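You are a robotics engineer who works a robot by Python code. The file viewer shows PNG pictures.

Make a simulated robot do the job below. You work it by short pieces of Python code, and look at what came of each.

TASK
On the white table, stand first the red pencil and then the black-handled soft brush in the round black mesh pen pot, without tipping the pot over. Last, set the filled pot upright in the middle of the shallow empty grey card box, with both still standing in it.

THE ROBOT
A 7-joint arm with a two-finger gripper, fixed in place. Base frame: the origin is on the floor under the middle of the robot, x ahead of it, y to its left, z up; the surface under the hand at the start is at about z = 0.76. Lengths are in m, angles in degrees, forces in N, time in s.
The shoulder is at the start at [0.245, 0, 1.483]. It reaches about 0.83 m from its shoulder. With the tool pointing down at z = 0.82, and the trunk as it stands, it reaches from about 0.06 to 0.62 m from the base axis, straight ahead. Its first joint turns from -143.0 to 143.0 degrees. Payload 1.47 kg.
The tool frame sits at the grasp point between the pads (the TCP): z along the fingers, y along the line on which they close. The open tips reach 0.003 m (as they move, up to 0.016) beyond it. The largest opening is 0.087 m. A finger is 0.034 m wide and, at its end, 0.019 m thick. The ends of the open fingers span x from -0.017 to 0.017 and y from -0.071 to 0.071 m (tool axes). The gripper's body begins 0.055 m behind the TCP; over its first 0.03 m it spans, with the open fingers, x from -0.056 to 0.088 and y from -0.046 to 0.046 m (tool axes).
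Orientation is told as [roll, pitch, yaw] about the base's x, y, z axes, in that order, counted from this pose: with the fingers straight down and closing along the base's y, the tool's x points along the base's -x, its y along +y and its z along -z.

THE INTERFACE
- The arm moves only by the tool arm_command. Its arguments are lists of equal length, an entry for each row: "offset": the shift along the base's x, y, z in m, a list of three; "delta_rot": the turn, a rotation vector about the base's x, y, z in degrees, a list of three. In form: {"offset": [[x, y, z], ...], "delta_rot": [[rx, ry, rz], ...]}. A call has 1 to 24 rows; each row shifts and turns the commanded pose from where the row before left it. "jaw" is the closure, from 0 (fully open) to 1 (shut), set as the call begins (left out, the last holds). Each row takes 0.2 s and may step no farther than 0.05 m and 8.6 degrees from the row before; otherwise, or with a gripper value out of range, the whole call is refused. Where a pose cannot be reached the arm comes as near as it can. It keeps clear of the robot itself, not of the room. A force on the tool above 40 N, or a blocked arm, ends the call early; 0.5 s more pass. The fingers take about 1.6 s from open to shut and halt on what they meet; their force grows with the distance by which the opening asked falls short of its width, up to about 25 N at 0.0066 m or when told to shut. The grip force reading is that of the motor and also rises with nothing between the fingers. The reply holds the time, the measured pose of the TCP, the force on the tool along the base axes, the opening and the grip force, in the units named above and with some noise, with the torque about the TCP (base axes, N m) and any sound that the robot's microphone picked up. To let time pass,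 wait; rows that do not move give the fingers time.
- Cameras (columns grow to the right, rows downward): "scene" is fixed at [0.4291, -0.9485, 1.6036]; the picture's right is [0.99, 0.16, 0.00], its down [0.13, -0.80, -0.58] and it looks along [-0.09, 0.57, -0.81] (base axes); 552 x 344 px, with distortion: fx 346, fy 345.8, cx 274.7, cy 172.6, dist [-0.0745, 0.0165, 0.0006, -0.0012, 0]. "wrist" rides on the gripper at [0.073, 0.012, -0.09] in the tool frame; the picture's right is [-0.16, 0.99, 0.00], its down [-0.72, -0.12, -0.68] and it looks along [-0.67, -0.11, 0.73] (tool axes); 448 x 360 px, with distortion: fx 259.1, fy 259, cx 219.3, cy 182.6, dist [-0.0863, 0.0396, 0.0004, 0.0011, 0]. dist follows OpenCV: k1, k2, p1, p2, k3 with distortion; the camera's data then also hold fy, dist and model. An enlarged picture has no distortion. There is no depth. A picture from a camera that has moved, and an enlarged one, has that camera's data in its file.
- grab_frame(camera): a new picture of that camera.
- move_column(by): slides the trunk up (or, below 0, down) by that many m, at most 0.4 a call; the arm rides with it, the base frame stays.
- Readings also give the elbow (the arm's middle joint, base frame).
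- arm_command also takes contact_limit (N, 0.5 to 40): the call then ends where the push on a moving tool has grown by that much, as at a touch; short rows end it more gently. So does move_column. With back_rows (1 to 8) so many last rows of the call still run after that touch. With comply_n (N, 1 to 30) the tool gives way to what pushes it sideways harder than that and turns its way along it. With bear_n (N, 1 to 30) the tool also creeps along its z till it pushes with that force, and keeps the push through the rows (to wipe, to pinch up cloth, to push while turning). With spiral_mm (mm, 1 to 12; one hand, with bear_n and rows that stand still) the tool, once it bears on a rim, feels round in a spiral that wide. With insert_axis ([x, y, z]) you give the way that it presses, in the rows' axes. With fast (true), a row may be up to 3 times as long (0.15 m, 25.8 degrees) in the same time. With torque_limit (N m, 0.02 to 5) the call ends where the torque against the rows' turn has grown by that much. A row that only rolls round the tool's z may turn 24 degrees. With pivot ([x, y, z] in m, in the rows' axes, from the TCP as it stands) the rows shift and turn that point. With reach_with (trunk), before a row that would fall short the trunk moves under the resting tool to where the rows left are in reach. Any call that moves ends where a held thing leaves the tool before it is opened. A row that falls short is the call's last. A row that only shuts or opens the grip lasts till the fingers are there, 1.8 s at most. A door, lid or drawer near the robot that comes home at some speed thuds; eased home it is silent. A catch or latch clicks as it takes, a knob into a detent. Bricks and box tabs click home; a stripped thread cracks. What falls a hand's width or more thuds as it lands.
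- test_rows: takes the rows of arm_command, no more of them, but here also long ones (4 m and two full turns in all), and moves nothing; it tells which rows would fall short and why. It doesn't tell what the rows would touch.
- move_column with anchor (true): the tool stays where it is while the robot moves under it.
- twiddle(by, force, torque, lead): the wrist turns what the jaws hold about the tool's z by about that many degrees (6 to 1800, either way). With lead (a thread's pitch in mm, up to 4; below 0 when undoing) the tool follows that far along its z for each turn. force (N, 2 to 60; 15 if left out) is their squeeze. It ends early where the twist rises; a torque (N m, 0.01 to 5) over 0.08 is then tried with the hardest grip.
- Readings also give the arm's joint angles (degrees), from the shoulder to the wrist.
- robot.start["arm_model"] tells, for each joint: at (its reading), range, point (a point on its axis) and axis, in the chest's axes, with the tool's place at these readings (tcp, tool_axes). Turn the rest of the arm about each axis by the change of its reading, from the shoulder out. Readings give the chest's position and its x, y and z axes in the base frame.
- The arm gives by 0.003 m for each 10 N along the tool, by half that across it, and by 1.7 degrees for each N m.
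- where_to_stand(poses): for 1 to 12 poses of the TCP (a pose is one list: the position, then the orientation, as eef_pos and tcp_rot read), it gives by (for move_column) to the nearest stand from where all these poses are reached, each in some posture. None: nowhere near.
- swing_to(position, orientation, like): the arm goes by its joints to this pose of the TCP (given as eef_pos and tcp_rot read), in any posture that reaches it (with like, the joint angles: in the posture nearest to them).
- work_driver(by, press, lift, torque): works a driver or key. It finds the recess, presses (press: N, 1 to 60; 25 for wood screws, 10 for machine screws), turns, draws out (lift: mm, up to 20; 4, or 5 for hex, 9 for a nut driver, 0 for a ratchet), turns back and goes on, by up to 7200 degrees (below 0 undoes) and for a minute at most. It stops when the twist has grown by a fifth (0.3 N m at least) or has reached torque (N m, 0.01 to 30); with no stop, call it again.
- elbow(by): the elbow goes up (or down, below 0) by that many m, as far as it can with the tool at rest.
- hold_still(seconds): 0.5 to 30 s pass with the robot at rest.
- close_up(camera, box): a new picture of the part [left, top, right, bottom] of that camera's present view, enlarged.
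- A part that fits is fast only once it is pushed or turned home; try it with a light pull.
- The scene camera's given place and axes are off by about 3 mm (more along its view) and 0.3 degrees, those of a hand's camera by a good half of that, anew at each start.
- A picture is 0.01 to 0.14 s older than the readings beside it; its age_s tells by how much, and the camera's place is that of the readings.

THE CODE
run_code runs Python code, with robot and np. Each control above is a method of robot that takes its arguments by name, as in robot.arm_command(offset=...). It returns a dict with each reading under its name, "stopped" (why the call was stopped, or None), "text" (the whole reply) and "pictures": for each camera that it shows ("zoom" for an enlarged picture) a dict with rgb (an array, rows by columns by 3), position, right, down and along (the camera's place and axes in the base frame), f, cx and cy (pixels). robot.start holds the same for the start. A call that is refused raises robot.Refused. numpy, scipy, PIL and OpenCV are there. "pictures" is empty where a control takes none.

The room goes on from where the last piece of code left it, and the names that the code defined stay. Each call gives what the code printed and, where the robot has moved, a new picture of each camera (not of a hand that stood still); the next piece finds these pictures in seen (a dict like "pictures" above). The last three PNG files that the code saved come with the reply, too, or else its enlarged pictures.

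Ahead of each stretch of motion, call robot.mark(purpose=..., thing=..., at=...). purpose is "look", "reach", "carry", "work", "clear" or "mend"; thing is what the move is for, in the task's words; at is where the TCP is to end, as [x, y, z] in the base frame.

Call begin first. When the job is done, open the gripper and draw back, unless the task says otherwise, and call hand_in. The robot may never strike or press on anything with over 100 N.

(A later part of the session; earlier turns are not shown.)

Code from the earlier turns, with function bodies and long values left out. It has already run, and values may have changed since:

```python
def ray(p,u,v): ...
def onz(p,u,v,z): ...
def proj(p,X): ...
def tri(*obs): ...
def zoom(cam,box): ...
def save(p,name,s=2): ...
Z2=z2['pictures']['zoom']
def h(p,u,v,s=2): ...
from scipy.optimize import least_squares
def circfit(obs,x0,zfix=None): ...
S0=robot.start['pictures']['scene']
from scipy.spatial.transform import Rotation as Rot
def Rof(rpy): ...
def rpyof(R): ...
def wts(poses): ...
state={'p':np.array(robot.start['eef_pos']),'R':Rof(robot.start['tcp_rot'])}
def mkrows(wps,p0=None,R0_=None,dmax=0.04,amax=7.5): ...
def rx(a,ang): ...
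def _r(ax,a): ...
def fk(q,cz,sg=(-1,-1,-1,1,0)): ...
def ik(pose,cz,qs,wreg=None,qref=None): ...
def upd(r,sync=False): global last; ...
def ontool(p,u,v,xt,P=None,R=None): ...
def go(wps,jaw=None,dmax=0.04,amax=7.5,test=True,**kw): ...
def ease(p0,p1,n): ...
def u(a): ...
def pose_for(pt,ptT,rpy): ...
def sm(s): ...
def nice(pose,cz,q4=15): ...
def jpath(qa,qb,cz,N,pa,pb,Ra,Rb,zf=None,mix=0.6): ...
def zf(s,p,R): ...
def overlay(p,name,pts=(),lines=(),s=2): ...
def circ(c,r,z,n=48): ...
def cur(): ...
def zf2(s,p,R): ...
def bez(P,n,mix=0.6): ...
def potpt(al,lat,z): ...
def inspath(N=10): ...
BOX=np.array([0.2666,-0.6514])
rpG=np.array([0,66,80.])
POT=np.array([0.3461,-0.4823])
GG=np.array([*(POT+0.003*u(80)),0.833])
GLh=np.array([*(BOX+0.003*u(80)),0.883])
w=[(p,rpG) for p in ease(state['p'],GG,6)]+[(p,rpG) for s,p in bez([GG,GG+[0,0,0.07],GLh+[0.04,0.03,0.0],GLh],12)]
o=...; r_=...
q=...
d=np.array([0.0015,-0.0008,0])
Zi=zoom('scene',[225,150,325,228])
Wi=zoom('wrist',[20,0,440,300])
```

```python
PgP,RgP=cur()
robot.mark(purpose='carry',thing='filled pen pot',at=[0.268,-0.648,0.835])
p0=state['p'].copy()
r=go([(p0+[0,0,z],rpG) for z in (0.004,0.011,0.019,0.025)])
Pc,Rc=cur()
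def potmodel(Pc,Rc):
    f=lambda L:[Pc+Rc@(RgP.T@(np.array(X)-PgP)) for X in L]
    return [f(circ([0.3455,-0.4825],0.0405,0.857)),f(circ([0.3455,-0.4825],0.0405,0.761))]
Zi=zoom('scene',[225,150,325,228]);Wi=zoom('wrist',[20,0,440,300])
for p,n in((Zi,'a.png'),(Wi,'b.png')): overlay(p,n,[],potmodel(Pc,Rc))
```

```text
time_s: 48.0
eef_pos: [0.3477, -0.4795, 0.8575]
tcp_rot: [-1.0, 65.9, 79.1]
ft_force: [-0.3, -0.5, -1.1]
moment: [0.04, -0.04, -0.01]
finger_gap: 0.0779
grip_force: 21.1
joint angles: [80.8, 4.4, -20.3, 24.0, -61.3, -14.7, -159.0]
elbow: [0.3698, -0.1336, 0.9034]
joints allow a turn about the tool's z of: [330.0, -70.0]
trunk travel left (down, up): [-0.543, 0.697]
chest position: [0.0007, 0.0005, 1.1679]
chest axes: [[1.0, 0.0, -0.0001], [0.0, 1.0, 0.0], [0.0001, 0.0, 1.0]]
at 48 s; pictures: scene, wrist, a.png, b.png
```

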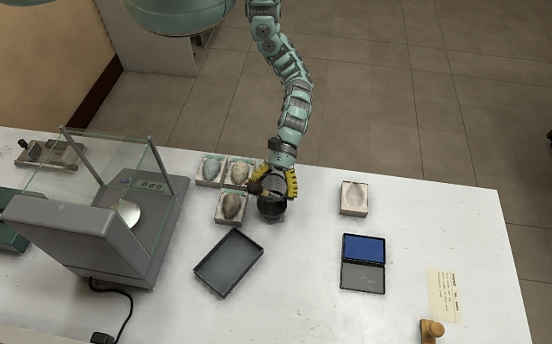

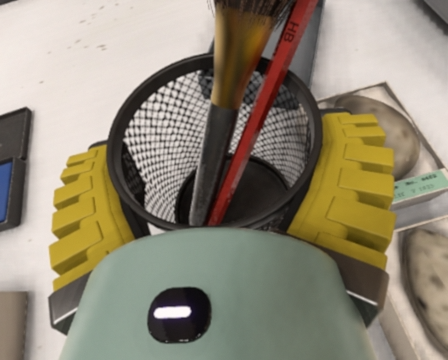

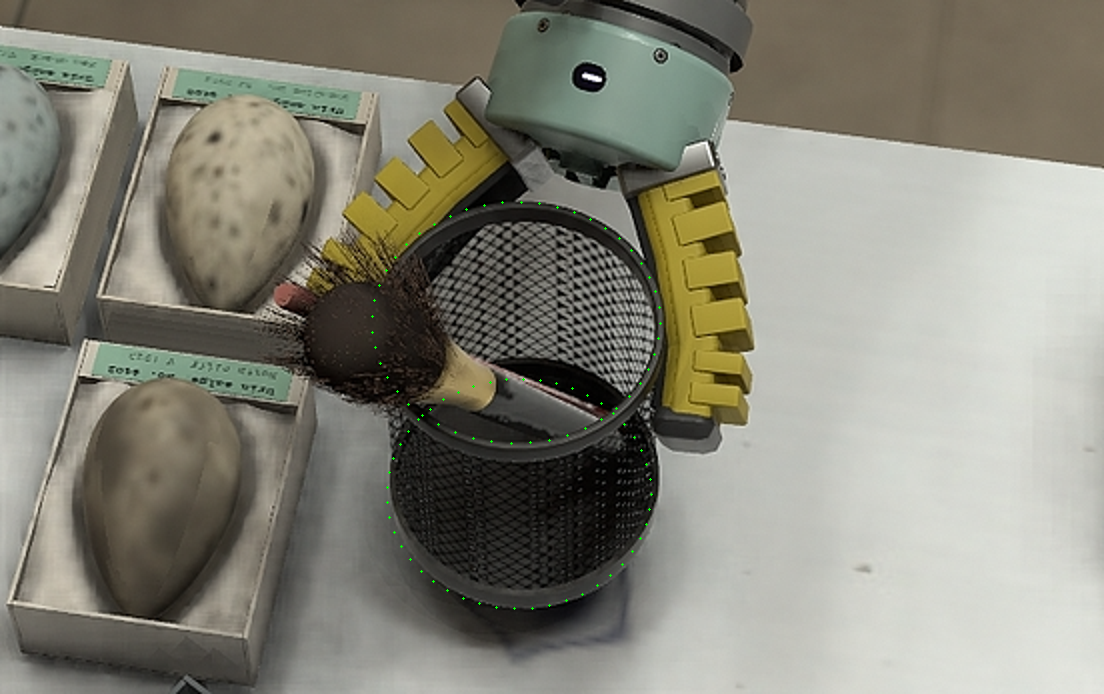

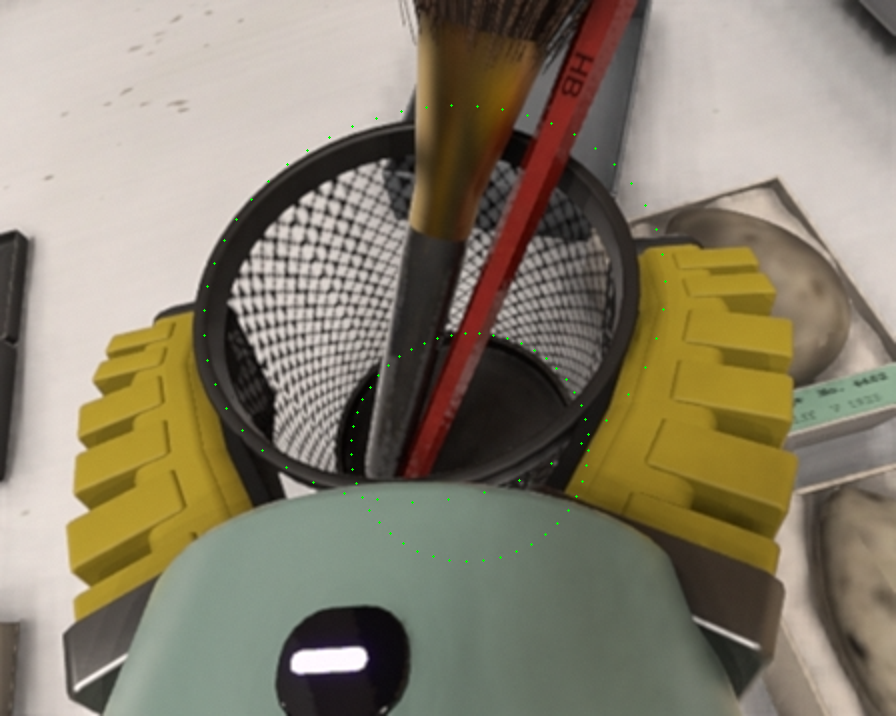

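```python
BOX=np.array([0.2661,-0.6508])
p0=state['p'].copy()
GLh=np.array([*(BOX+0.002*u(80)+[0.001,0]),0.885])
w=[(p,rpG) for s,p in bez([p0,p0+[0.005,-0.01,0.05],GLh+[0.045,0.035,0.004],GLh],16,mix=0.8)]
for p,_ in w: print(p,round(np.linalg.norm(p[:2]-[0,0.003]-np.array([0.2745,np.clip(p[1],-0.547,-0.454)])),3))
r=go(w+[w[-1]])
Pc,Rc=cur()
Zi=zoom('scene',[180,205,290,305]);Wi=zoom('wrist',[20,0,440,300])
for p,n in((Zi,'a.png'),(Wi,'b.png')): overlay(p,n,[],potmodel(Pc,Rc))
```

```text
[ 0.3484 -0.4809  0.8611] 0.074
[ 0.3485 -0.4831  0.8662] 0.074
[ 0.3481 -0.4874  0.8722] 0.074
[ 0.3468 -0.4948  0.8784] 0.072
[ 0.344  -0.5055  0.8838] 0.07
[ 0.3398 -0.5196  0.8879] 0.065
[ 0.3339 -0.5364  0.8906] 0.059
[ 0.3265 -0.5551  0.8918] 0.053
[ 0.3181 -0.5744  0.8917] 0.053
[ 0.3089 -0.5929  0.8908] 0.06
[ 0.2995 -0.6095  0.8895] 0.07
[ 0.2905 -0.6234  0.888 ] 0.081
[ 0.2823 -0.6341  0.8868] 0.09
[ 0.2754 -0.6417  0.8859] 0.098
[ 0.2703 -0.6465  0.8853] 0.103
[ 0.2674 -0.6488  0.885 ] 0.105
time_s: 51.6
eef_pos: [0.268, -0.648, 0.8851]
tcp_rot: [-0.6, 66.1, 79.6]
ft_force: [0.4, 0.8, -1.5]
moment: [0.03, -0.02, 0.0]
finger_gap: 0.0779
grip_force: 21.5
joint angles: [95.3, 19.8, -8.6, 7.2, -46.3, -10.0, -137.9]
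elbow: [0.2786, -0.2992, 0.9797]
joints allow a turn about the tool's z of: [310.0, -140.0]
trunk travel left (down, up): [-0.543, 0.697]
chest position: [0.0008, 0.0006, 1.1673]
chest axes: [[1.0, 0.0, -0.0001], [0.0, 1.0, 0.0002], [0.0001, -0.0002, 1.0]]
at 52 s; pictures: scene, wrist, a.png, b.png
```

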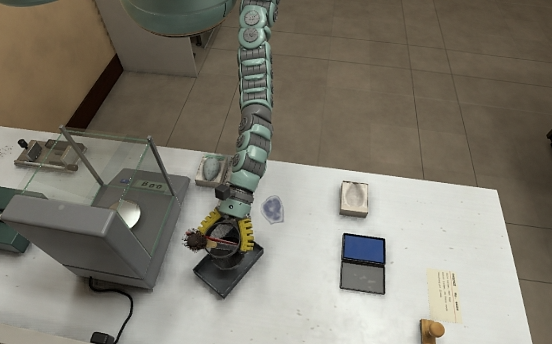

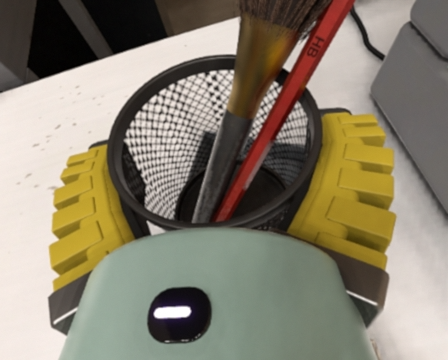

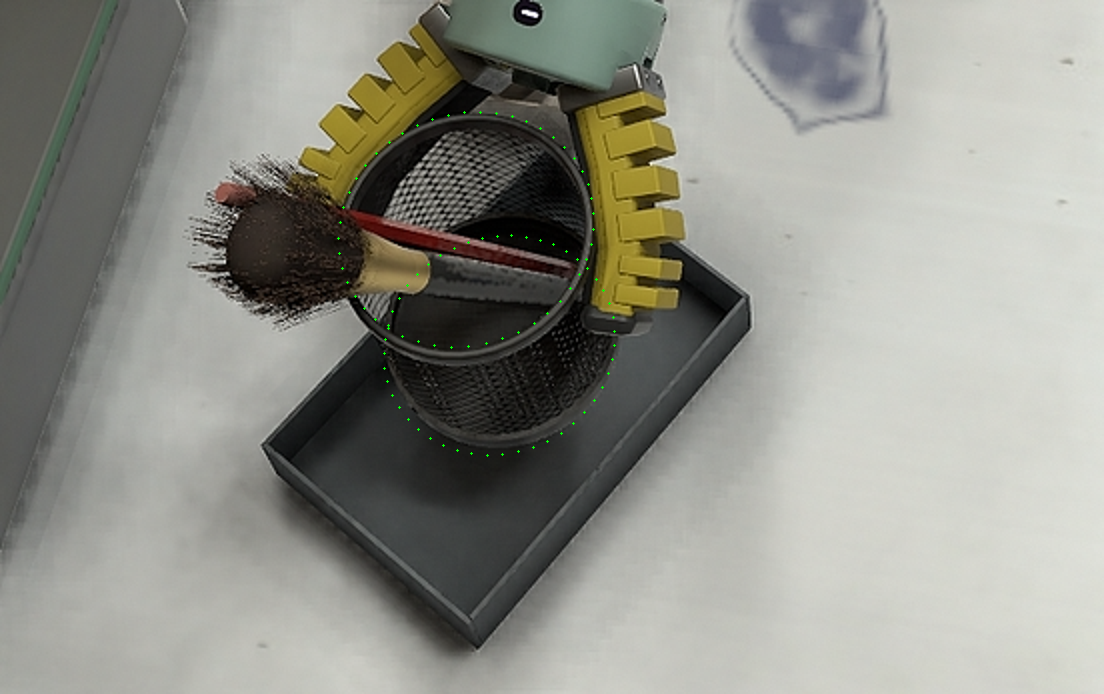

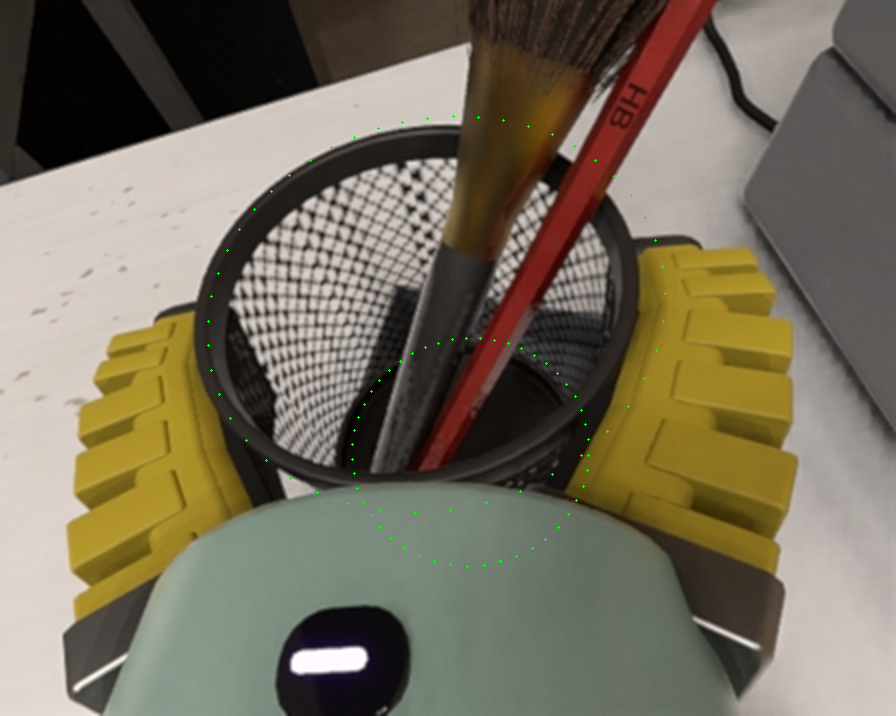

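```python
Zp=zoom('scene',[200,215,260,275]);Wp=zoom('wrist',[95,40,335,250])
def bright(p,name,g=0.55):
    a=(255*(p['rgb']/255.)**g).astype(np.uint8);save(a,name)
bright(Zp,'a.png');bright(Wp,'b.png')
print(Zp['f'],Wp['f'],Wp['position'],Wi['position'])
```

```text
1969.0 427.1 [ 0.2658 -0.595   0.988 ] [ 0.2658 -0.595   0.988 ]
at 52 s; pictures: a.png, b.png
```

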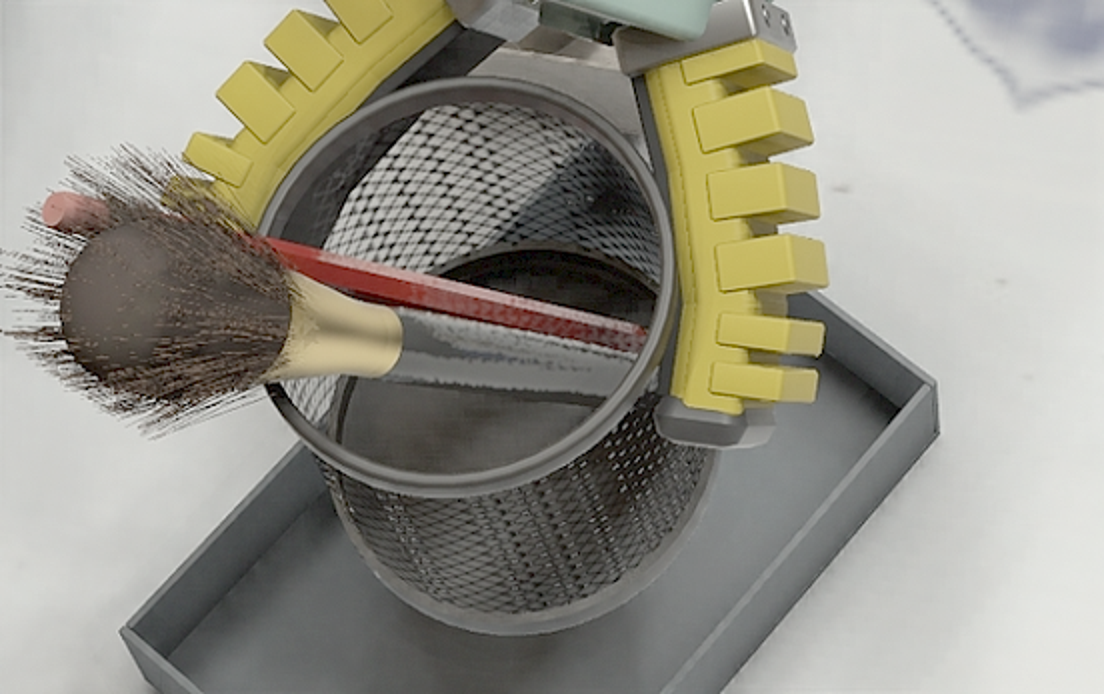

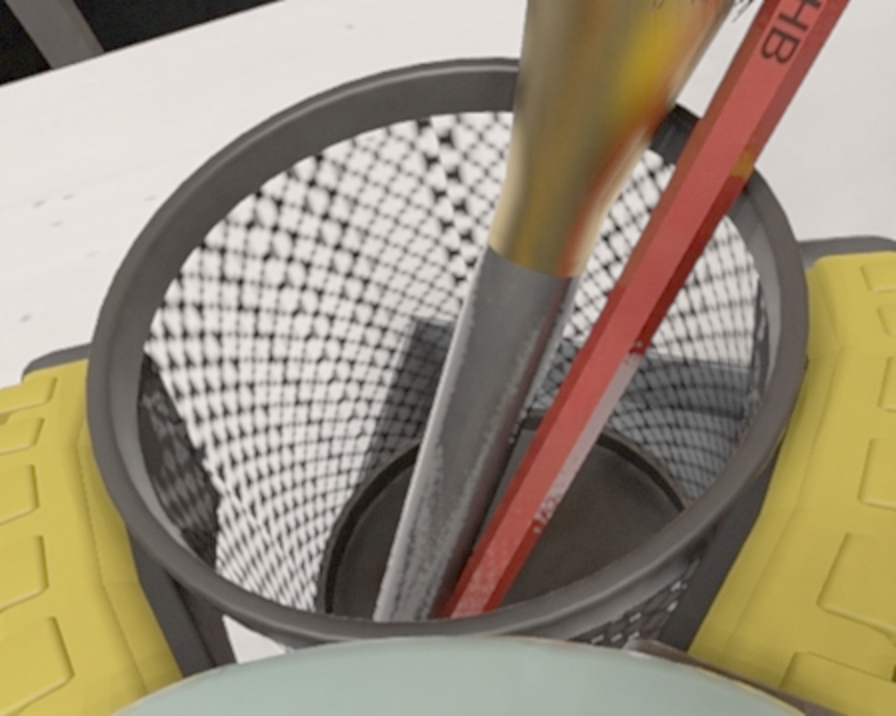

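```python
def potfit(sets,x0,H=0.096):
    def res(x):
        n=np.array([x[3],x[4],1.]);n/=np.linalg.norm(n);out=[]
        for p,pts,hh,rr in sets:
            c=x[:3]+n*hh
            for a in pts:
                o,d=ray(*h(p,*a));X=o+d*((c-o)@n)/(d@n);out.append(np.linalg.norm(X-c)-(rr+x[5]))
        return out
    s=least_squares(res,x0);return s.x,np.abs(s.fun).max()
sets=[(Zp,[(480,77),(360,112),(280,190),(600,115),(660,200),(673,270)],0.095,0.0405),
(Zp,[(440,473),(330,445),(550,447),(630,375)],0.095,0.038),
(Zp,[(510,636),(400,600),(620,598),(345,525),(690,520)],0.0005,0.0405),
(Zp,[(545,240)],0.007,0.0405),
(Wp,[(470,57),(300,100),(170,195),(95,330),(87,390),(770,195),(808,320)],0.095,0.0405),
(Wp,[(420,621),(250,595),(600,585),(720,485)],0.095,0.038),
(Wp,[(540,411),(400,452),(330,535),(315,600),(620,432),(680,475)],0.007,0.0405)]
for S in (sets,sets[:4],sets[4:]):
    x,e=potfit(S,np.array([.266,-.645,.813,0,0,0]));print(x,e,np.degrees(np.arctan(x[3:5])))
x,e=potfit(sets,np.array([.266,-.645,.813,0,0,0]))
print('box',[onz(*h(Zi,*a),0.7885) for a in[(262,445),(748,296),(471,620)]])
print(np.mean([onz(Z2,*a,0.7885) for a in[(255,59),(361,138),(216,310),(106,216)]],0))
```

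```text
[ 0.2676 -0.6467  0.8158 -0.0118 -0.0745  0.    ] 0.002688426116898991 [-0.6733 -4.2596]
[ 0.2686 -0.6535  0.8328  0.0077 -0.0808 -0.0007] 0.000870826165401184 [ 0.4417 -4.6219]
[ 0.2688 -0.6475  0.814  -0.0081 -0.0774  0.0006] 0.0008292369344286357 [-0.4624 -4.4285]
box [array([ 0.1854, -0.6918,  0.7885]), array([ 0.3454, -0.6093,  0.7885]), array([ 0.2734, -0.7391,  0.7885])]
[ 0.2663 -0.6509  0.7885]
at 52 s; pictures: none, as the robot has not moved
```

```python
Pc,Rc=cur()
base=np.array([0.2676,-0.6464,0.8148]);baseT=Rc.T@(base-Pc);nT=Rc.T@np.array([-0.01,-0.076,1])
dR=Rot.from_rotvec([-4.7,0.5,0],degrees=True).as_matrix()
newbase=Pc+dR@(base-Pc);d=np.array([0.2662,-0.6508,0.803])-newbase;print(d)
p0=state['p'].copy();Rs=state['R'].copy()
w=[(p0+d*s,Rot.from_rotvec(np.array([-4.7,0.5,0])*s,degrees=True).as_matrix()@Rs) for s in (0.15,0.45,0.8,1.0)]
r=go(w)
if r and not r['stopped']:
    r=upd(robot.move_column(by=-0.033));state['p']=state['p']+np.array([0,0,-0.033])
Pc,Rc=cur();print(Pc+Rc@baseT,Rc@nT)
Zp=zoom('scene',[188,215,278,302]);Wp2=zoom('wrist',[95,40,335,250])
bright(Zp,'a.png');bright(Wp2,'b.png')
```

```text
[-0.0008  0.0014 -0.0119]
time_s: 52.8
eef_pos: [0.2666, -0.6462, 0.8731]
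tcp_rot: [-1.8, 70.8, 78.5]
ft_force: [0.2, -0.4, -1.0]
moment: [0.01, 0.01, -0.03]
finger_gap: 0.0779
grip_force: 20.7
joint angles: [85.3, 18.9, -1.9, 6.9, -52.2, -7.3, -125.5]
elbow: [0.2825, -0.2921, 0.9642]
joints allow a turn about the tool's z of: [290.0, -150.0]
trunk travel left (down, up): [-0.543, 0.697]
chest position: [0.0008, 0.0006, 1.1673]
chest axes: [[1.0, 0.0, 0.0], [0.0, 1.0, 0.0002], [0.0, -0.0002, 1.0]]
time_s: 53.8
eef_pos: [0.267, -0.6459, 0.84]
tcp_rot: [-2.0, 70.9, 78.4]
ft_force: [0.0, -0.1, -1.8]
moment: [0.02, 0.02, 0.01]
finger_gap: 0.0779
grip_force: 21.0
joint angles: [86.6, 19.0, -2.8, 6.8, -54.6, -7.3, -123.8]
elbow: [0.2833, -0.2937, 0.9298]
trunk travel left (down, up): [-0.51, 0.73]
chest position: [-0.0001, 0.0001, 1.1345]
chest axes: [[1.0, 0.0, 0.0001], [0.0, 1.0, 0.0001], [-0.0001, -0.0001, 1.0]]
[ 0.2661 -0.6502  0.7698] [-0.0027  0.0081  1.0029]
at 54 s; pictures: scene, wrist, a.png, b.png
```

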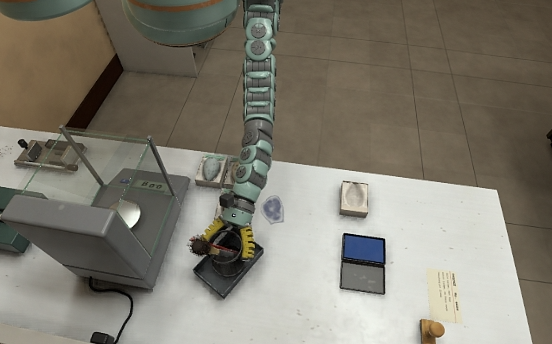

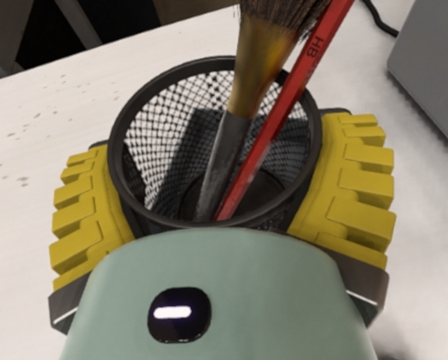

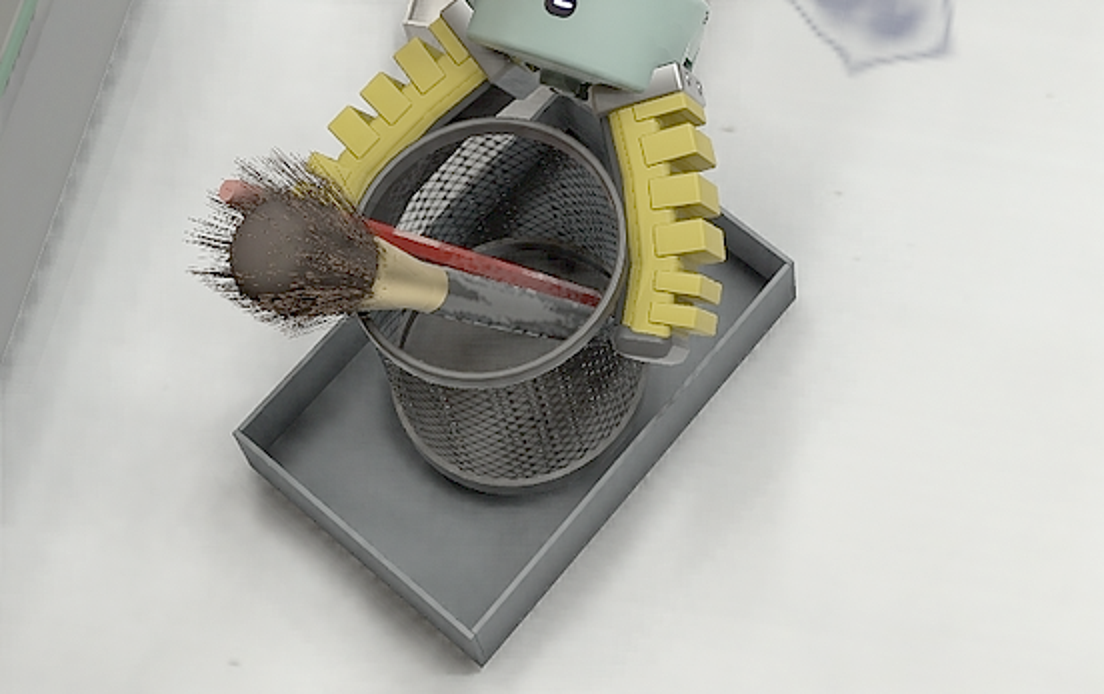

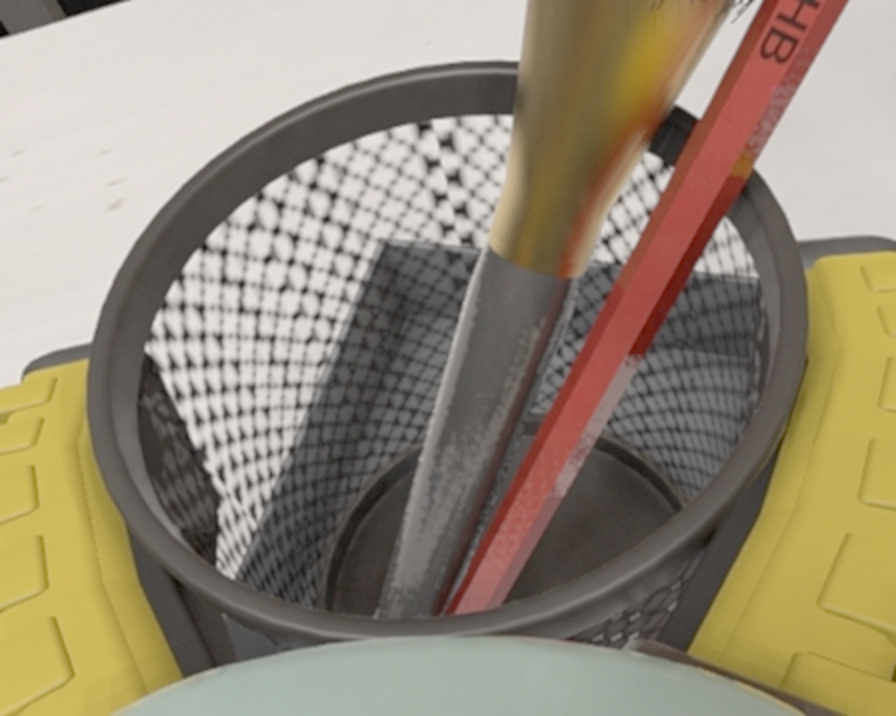

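```python
sets=[(Zp,[(505,117),(420,141),(370,190),(590,152),(620,205),(626,245)],0.095,0.0405),
(Zp,[(480,372),(410,358),(550,352),(598,305)],0.095,0.038),
(Zp,[(510,493),(430,465),(590,468),(398,420),(635,415)],0.0005,0.0405),
(Zp,[(530,238)],0.007,0.0405),
(Wp2,[(470,61),(300,103),(170,197),(95,330),(87,390),(770,197),(808,320)],0.095,0.0405),
(Wp2,[(420,618),(250,592),(600,583),(720,483)],0.095,0.038),
(Wp2,[(540,418),(400,458),(332,540),(318,600),(620,439),(680,483)],0.007,0.0405)]
for S in (sets,sets[4:]):
    x,e=potfit(S,np.array([.266,-.645,.77,0,0,0]));print(x,e,np.degrees(np.arctan(x[3:5])))
print(tri(h(Zp,472,633),h(Wp2,385,241)))
o,r_,_,_=mkrows([(state['p']-[0,0,0.014],state['R']),(state['p']-[0,0,0.009]-0.12*state['R'][:,2]+[0,0,0.02],state['R'])]);print(robot.test_rows(offset=o,delta_rot=r_)['text'])
```

```text
[ 0.2658 -0.6505  0.7702 -0.0041 -0.002  -0.0001] 0.0021718067666144647 [-0.2372 -0.1127]
[ 0.2667 -0.6513  0.7693 -0.0042  0.     -0.0001] 0.0007500695126439125 [-0.2412  0.0021]
(array([ 0.2735, -0.7392,  0.7901]), [0.00041582448574966024, 0.0004158244857497088])
every row is in reach
at 54 s; pictures: scene, wrist
```

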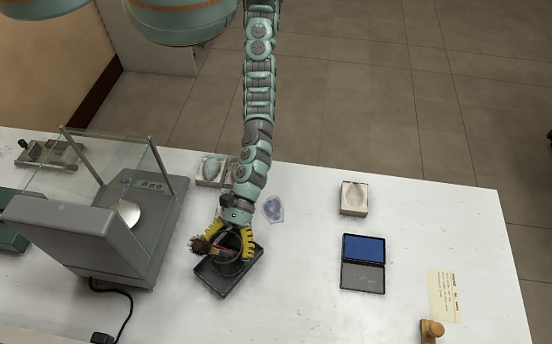

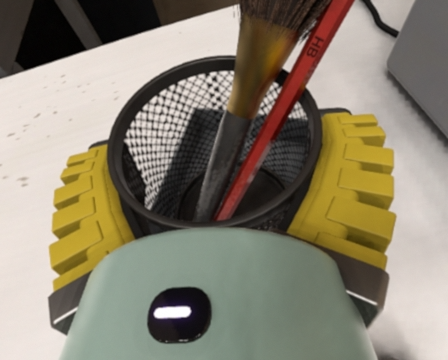

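```python
r=robot.arm_command(offset=[[0,0,-0.002]]*2+[[0,0,-0.0012]]*6,delta_rot=[[0,0,0]]*8,contact_limit=2.0)
print(r['stopped']);upd(r,True)
Pc,Rc=cur();print(Pc+Rc@baseT)
```

```text
stopped in row 4: the force on the tool changed by as much as was asked; the commanded pose now lies on the row's line, as far along as the tool got
time_s: 55.1
eef_pos: [0.2667, -0.6463, 0.8362]
tcp_rot: [-1.4, 70.8, 78.9]
ft_force: [-0.4, 0.9, 0.2]
moment: [-0.01, 0.06, 0.01]
finger_gap: 0.0779
grip_force: 20.7
joint angles: [84.7, 19.1, -1.6, 6.4, -55.8, -7.0, -121.4]
elbow: [0.2846, -0.2921, 0.9291]
joints allow a turn about the tool's z of: [290.0, -150.0]
trunk travel left (down, up): [-0.51, 0.73]
chest position: [-0.0002, 0.0, 1.1345]
chest axes: [[1.0, 0.0, 0.0], [0.0, 1.0, 0.0], [0.0, 0.0, 1.0]]
stopped in row 4: the force on the tool changed by as much as was asked; the commanded pose now lies on the row's line, as far along as the tool got
[ 0.2656 -0.6504  0.766 ]
at 55 s; pictures: scene, wrist
```

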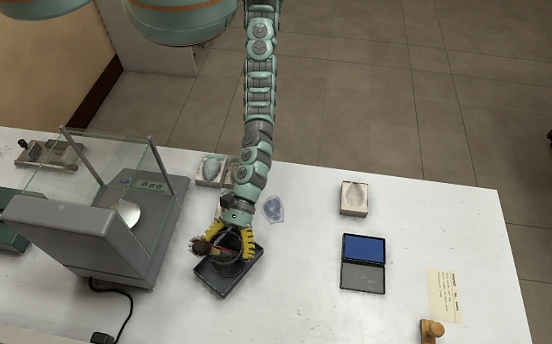

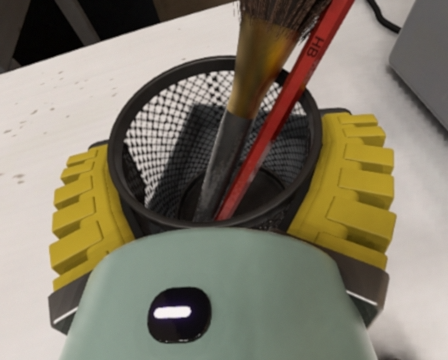

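```python
r=upd(robot.hold_still(seconds=0.6))
Wp3=zoom('wrist',[95,40,335,250]);Zp3=zoom('scene',[188,215,278,302]);bright(Zp3,'a.png');bright(Wp3,'b.png')
```

```text
time_s: 55.8
eef_pos: [0.2667, -0.6463, 0.8362]
tcp_rot: [-1.5, 70.9, 78.7]
ft_force: [0.8, 0.0, 0.7]
mean force: [0.19, -0.11, 0.19]
moment: [-0.01, 0.04, 0.03]
finger_gap: 0.0779
grip_force: 21.6
joint angles: [84.7, 19.0, -1.6, 6.4, -55.7, -7.0, -121.3]
elbow: [0.2846, -0.2921, 0.931]
trunk travel left (down, up): [-0.51, 0.73]
chest position: [-0.0002, 0.0, 1.1345]
chest axes: [[1.0, 0.0, 0.0], [0.0, 1.0, 0.0], [0.0, 0.0, 1.0]]
at 56 s; pictures: scene, wrist, a.png, b.png
```

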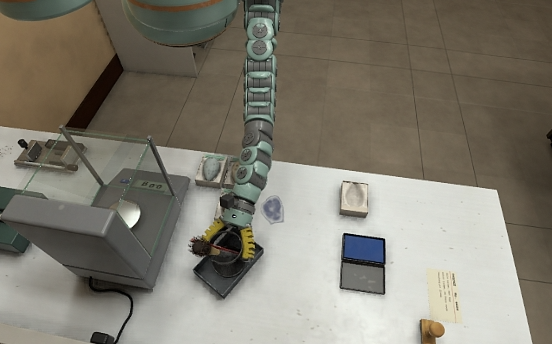

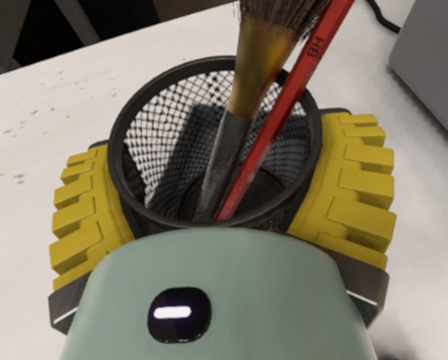

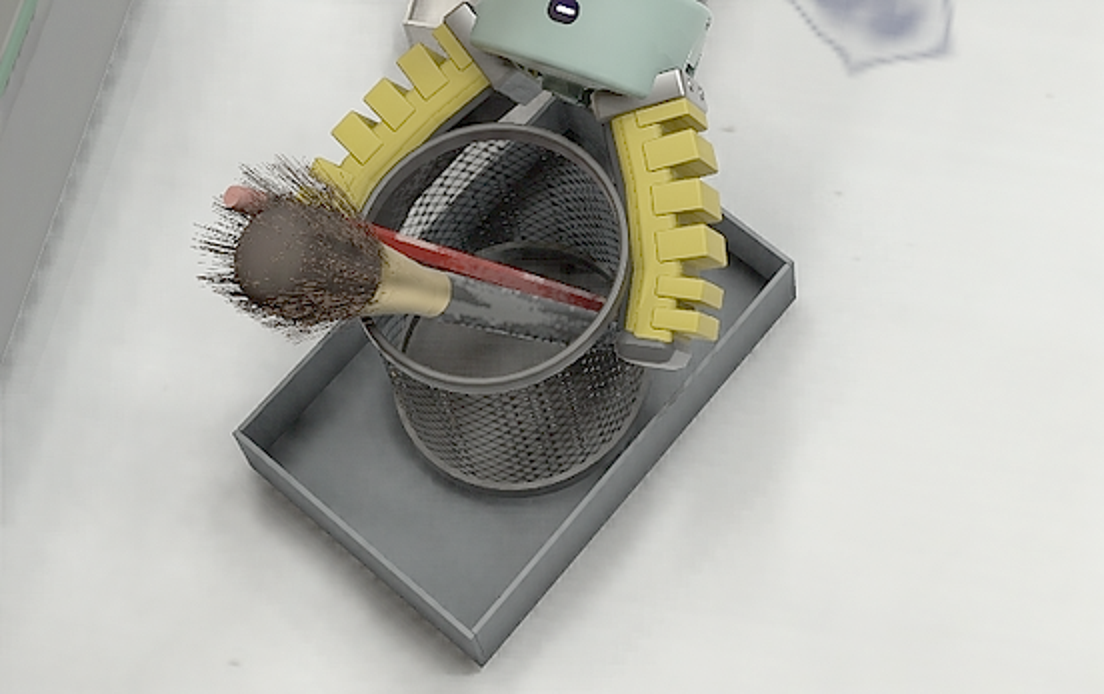

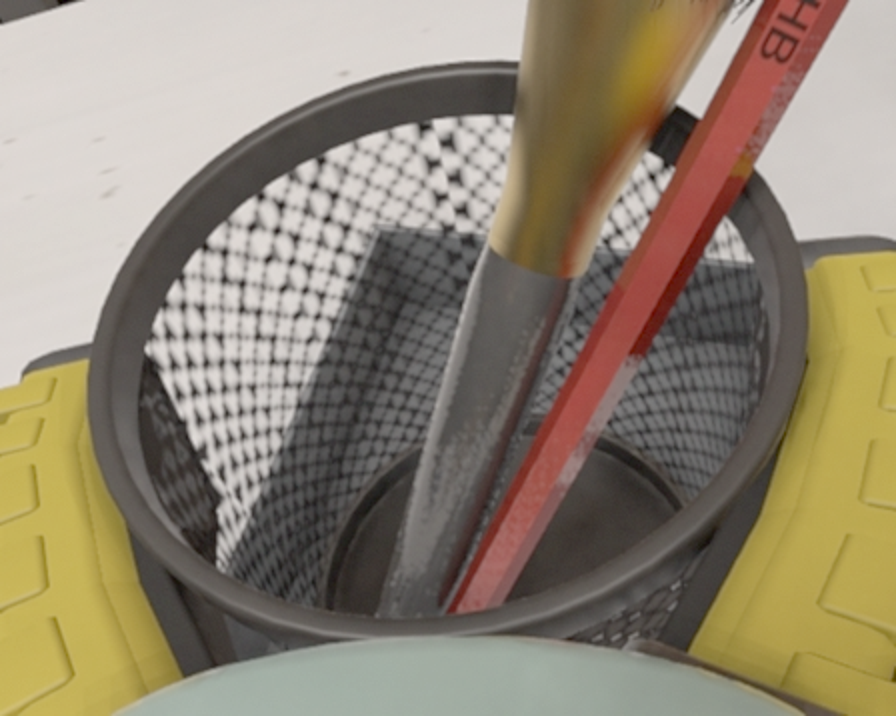

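```python
p0=state['p'].copy();Rs=state['R'].copy();back=-Rs[:,2]
END=np.array([0.30,-0.49,0.95])
robot.mark(purpose='clear',thing='filled pen pot',at=END.tolist())
w=[(p,Rs) for s,p in bez([p0,p0+0.09*back,END-[0,0.02,0.04],END],12,mix=0.8)]
o,r_,_,_=mkrows(w);print(robot.test_rows(offset=o,delta_rot=r_)['text'])
r=upd(robot.arm_command(offset=[[0,0,0]],delta_rot=[[0,0,0]],jaw=0.0))
if r['finger_gap']>0.085:
    r=go(w)
Zf=zoom('scene',[178,210,288,305]);Wz=zoom('wrist',[60,0,380,240])
bright(Zf,'a.png',0.7);bright(Wz,'b.png',0.7)
```

```text
every row is in reach
time_s: 56.5
eef_pos: [0.2667, -0.6463, 0.8362]
tcp_rot: [-1.5, 71.0, 78.8]
ft_force: [-0.2, 0.5, 0.0]
mean force: [0.23, -0.12, 0.22]
moment: [0.0, -0.02, 0.02]
finger_gap: 0.0872
grip_force: 0.0
joint angles: [84.7, 19.1, -1.6, 6.4, -55.8, -7.0, -121.3]
elbow: [0.2846, -0.2921, 0.931]
joints allow a turn about the tool's z of: [290.0, -150.0]
trunk travel left (down, up): [-0.51, 0.73]
chest position: [-0.0002, 0.0, 1.1345]
chest axes: [[1.0, 0.0, 0.0], [0.0, 1.0, 0.0], [0.0, 0.0, 1.0]]
time_s: 59.3
eef_pos: [0.2994, -0.4911, 0.9488]
tcp_rot: [-1.7, 71.1, 78.7]
ft_force: [-0.6, 0.9, 1.3]
moment: [0.01, -0.01, 0.04]
finger_gap: 0.0872
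grip_force: 0.1
joint angles: [71.1, 7.3, -1.5, 31.2, -29.5, -26.2, -165.5]
elbow: [0.3171, -0.1852, 0.8997]
joints allow a turn about the tool's z of: [360.0, -50.0]
trunk travel left (down, up): [-0.51, 0.73]
chest position: [-0.0003, 0.0, 1.1347]
chest axes: [[1.0, 0.0, -0.0002], [0.0, 1.0, 0.0], [0.0002, 0.0, 1.0]]
at 59 s; pictures: scene, wrist, a.png, b.png
```

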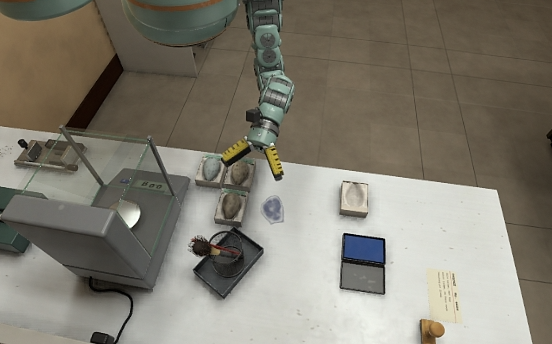

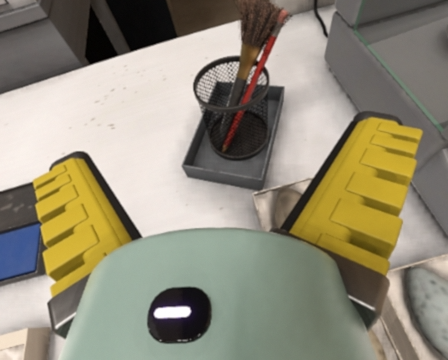

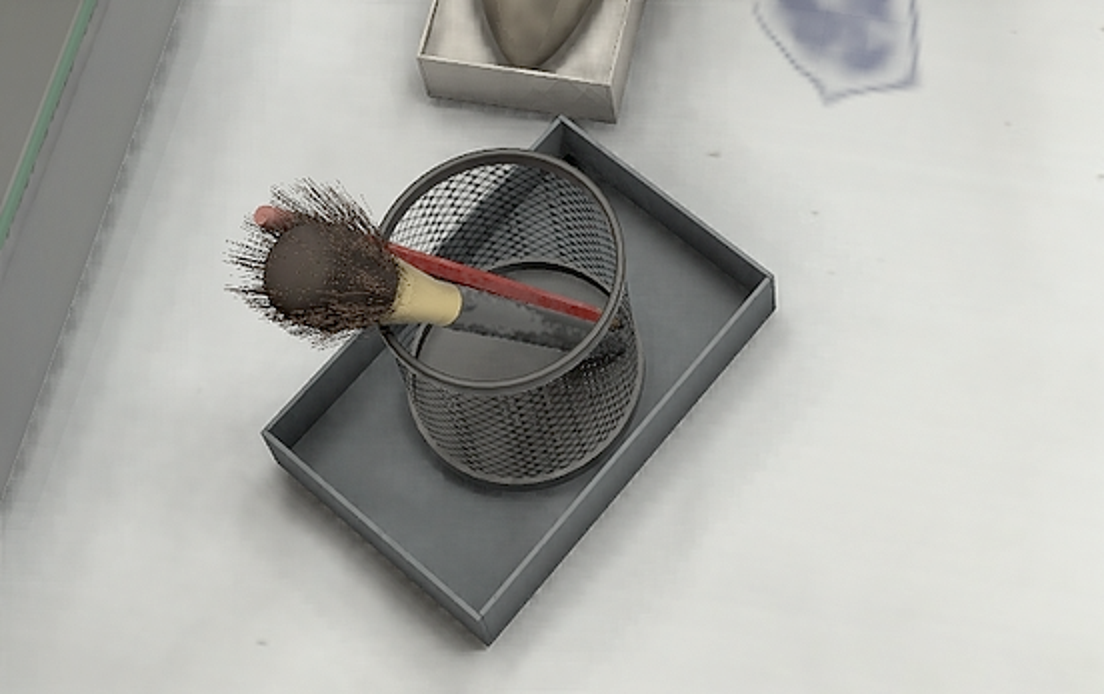

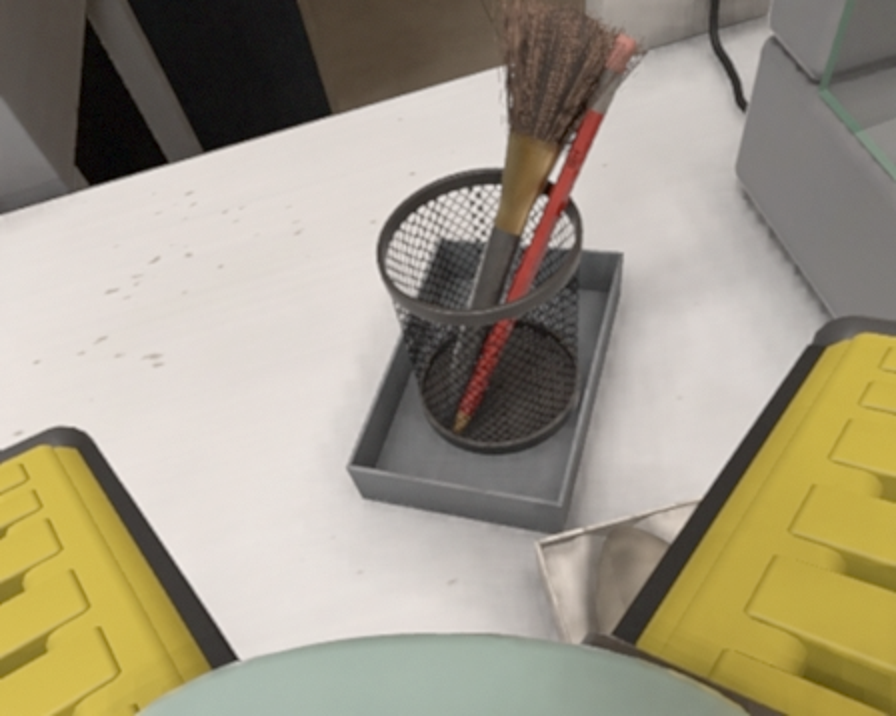

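```python
cs=[tri(h(Zf,*a),h(Wz,*b))[0] for a,b in[((561,116),(562,503)),((774,276),(349,468)),((481,616),(441,241)),((262,433),(623,254))]]
print(np.array(cs),np.mean(cs,0))
sets=[(Zf,[(510,148),(430,172),(590,178),(622,230),(626,262)],0.095,0.0405),
(Zf,[(520,490),(440,458),(600,462),(410,410),(643,385)],0.0005,0.0405),
(Wz,[(470,170),(400,202),(377,255),(582,235)],0.095,0.0405),
(Wz,[(495,453),(440,432),(555,432)],0.0005,0.0405)]
x,e=potfit(sets,np.array([.266,-.65,.763,0,0,0]));print(x,e,np.degrees(np.arctan(x[3:5])))
S9=robot.grab_frame(camera='scene')['pictures']['scene']
a=S0['rgb'].astype(int);b=S9['rgb'].astype(int)
save(np.vstack([S0['rgb'][110:],S9['rgb'][110:],np.clip(np.abs(a-b)*3,0,255).astype(np.uint8)[110:]]),'a.png',2)
```

```text
[[ 0.2602 -0.562   0.7913]
 [ 0.3465 -0.6095  0.7892]
 [ 0.2741 -0.7389  0.7878]
 [ 0.1874 -0.6921  0.7878]] [ 0.2671 -0.6506  0.789 ]
[ 0.2651 -0.6499  0.7651  0.0151  0.003   0.0003] 0.0015460440326491992 [0.8628 0.1692]
at 59 s; pictures: a.png
```

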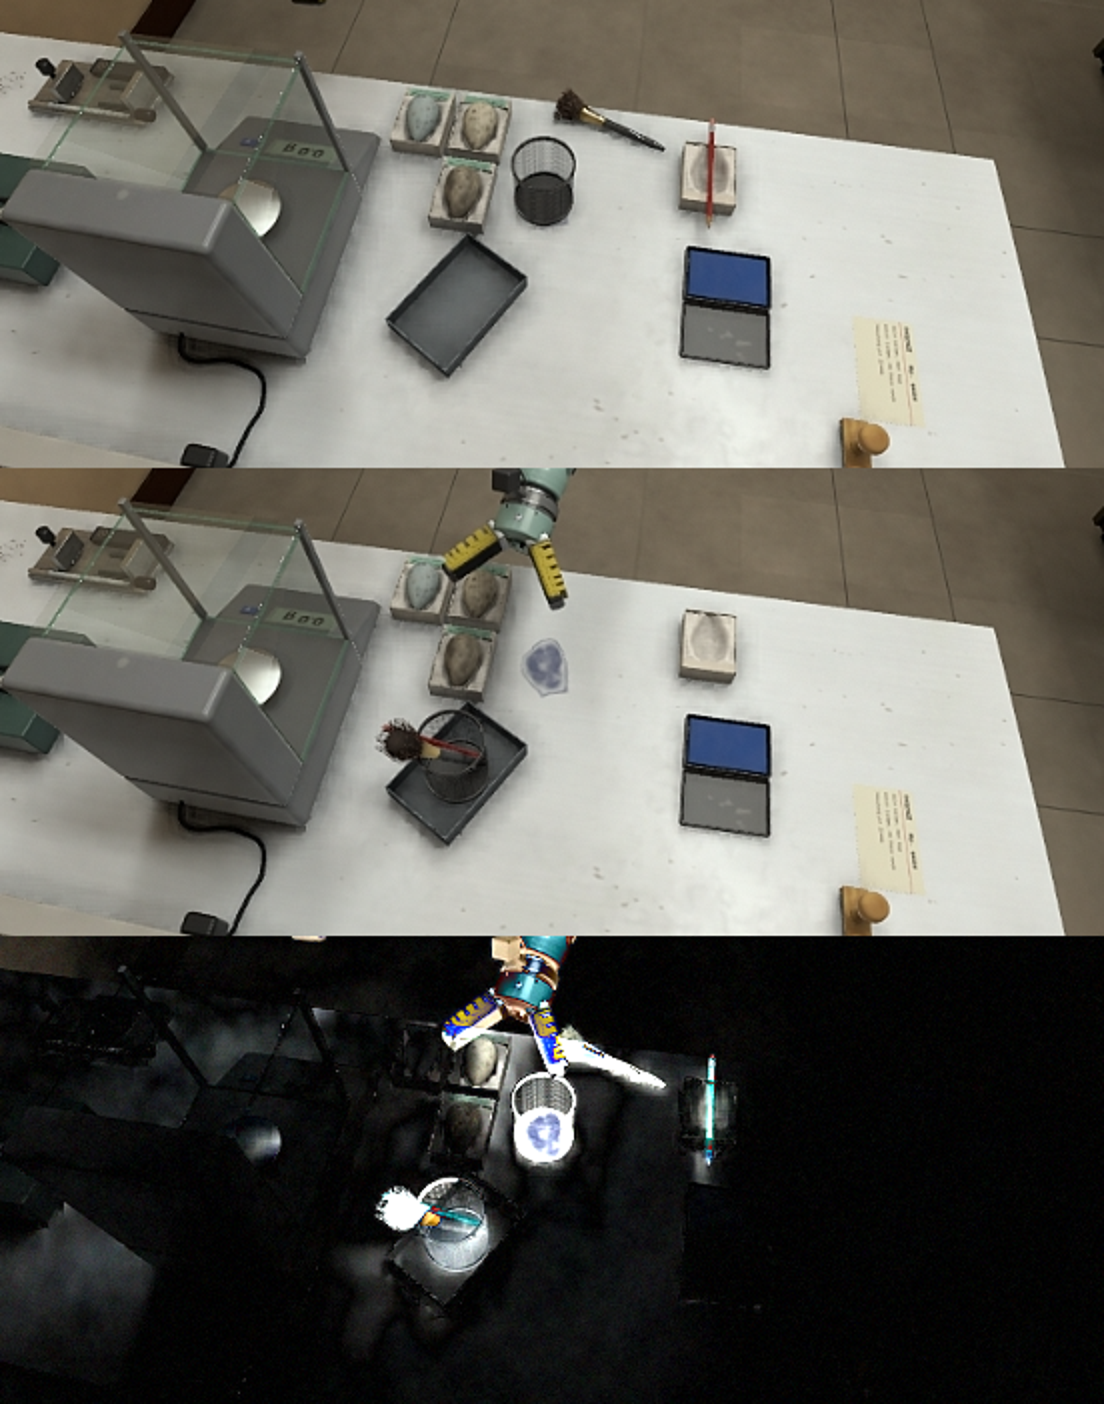

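Request:
hand_in()

```text
Handed in.
```

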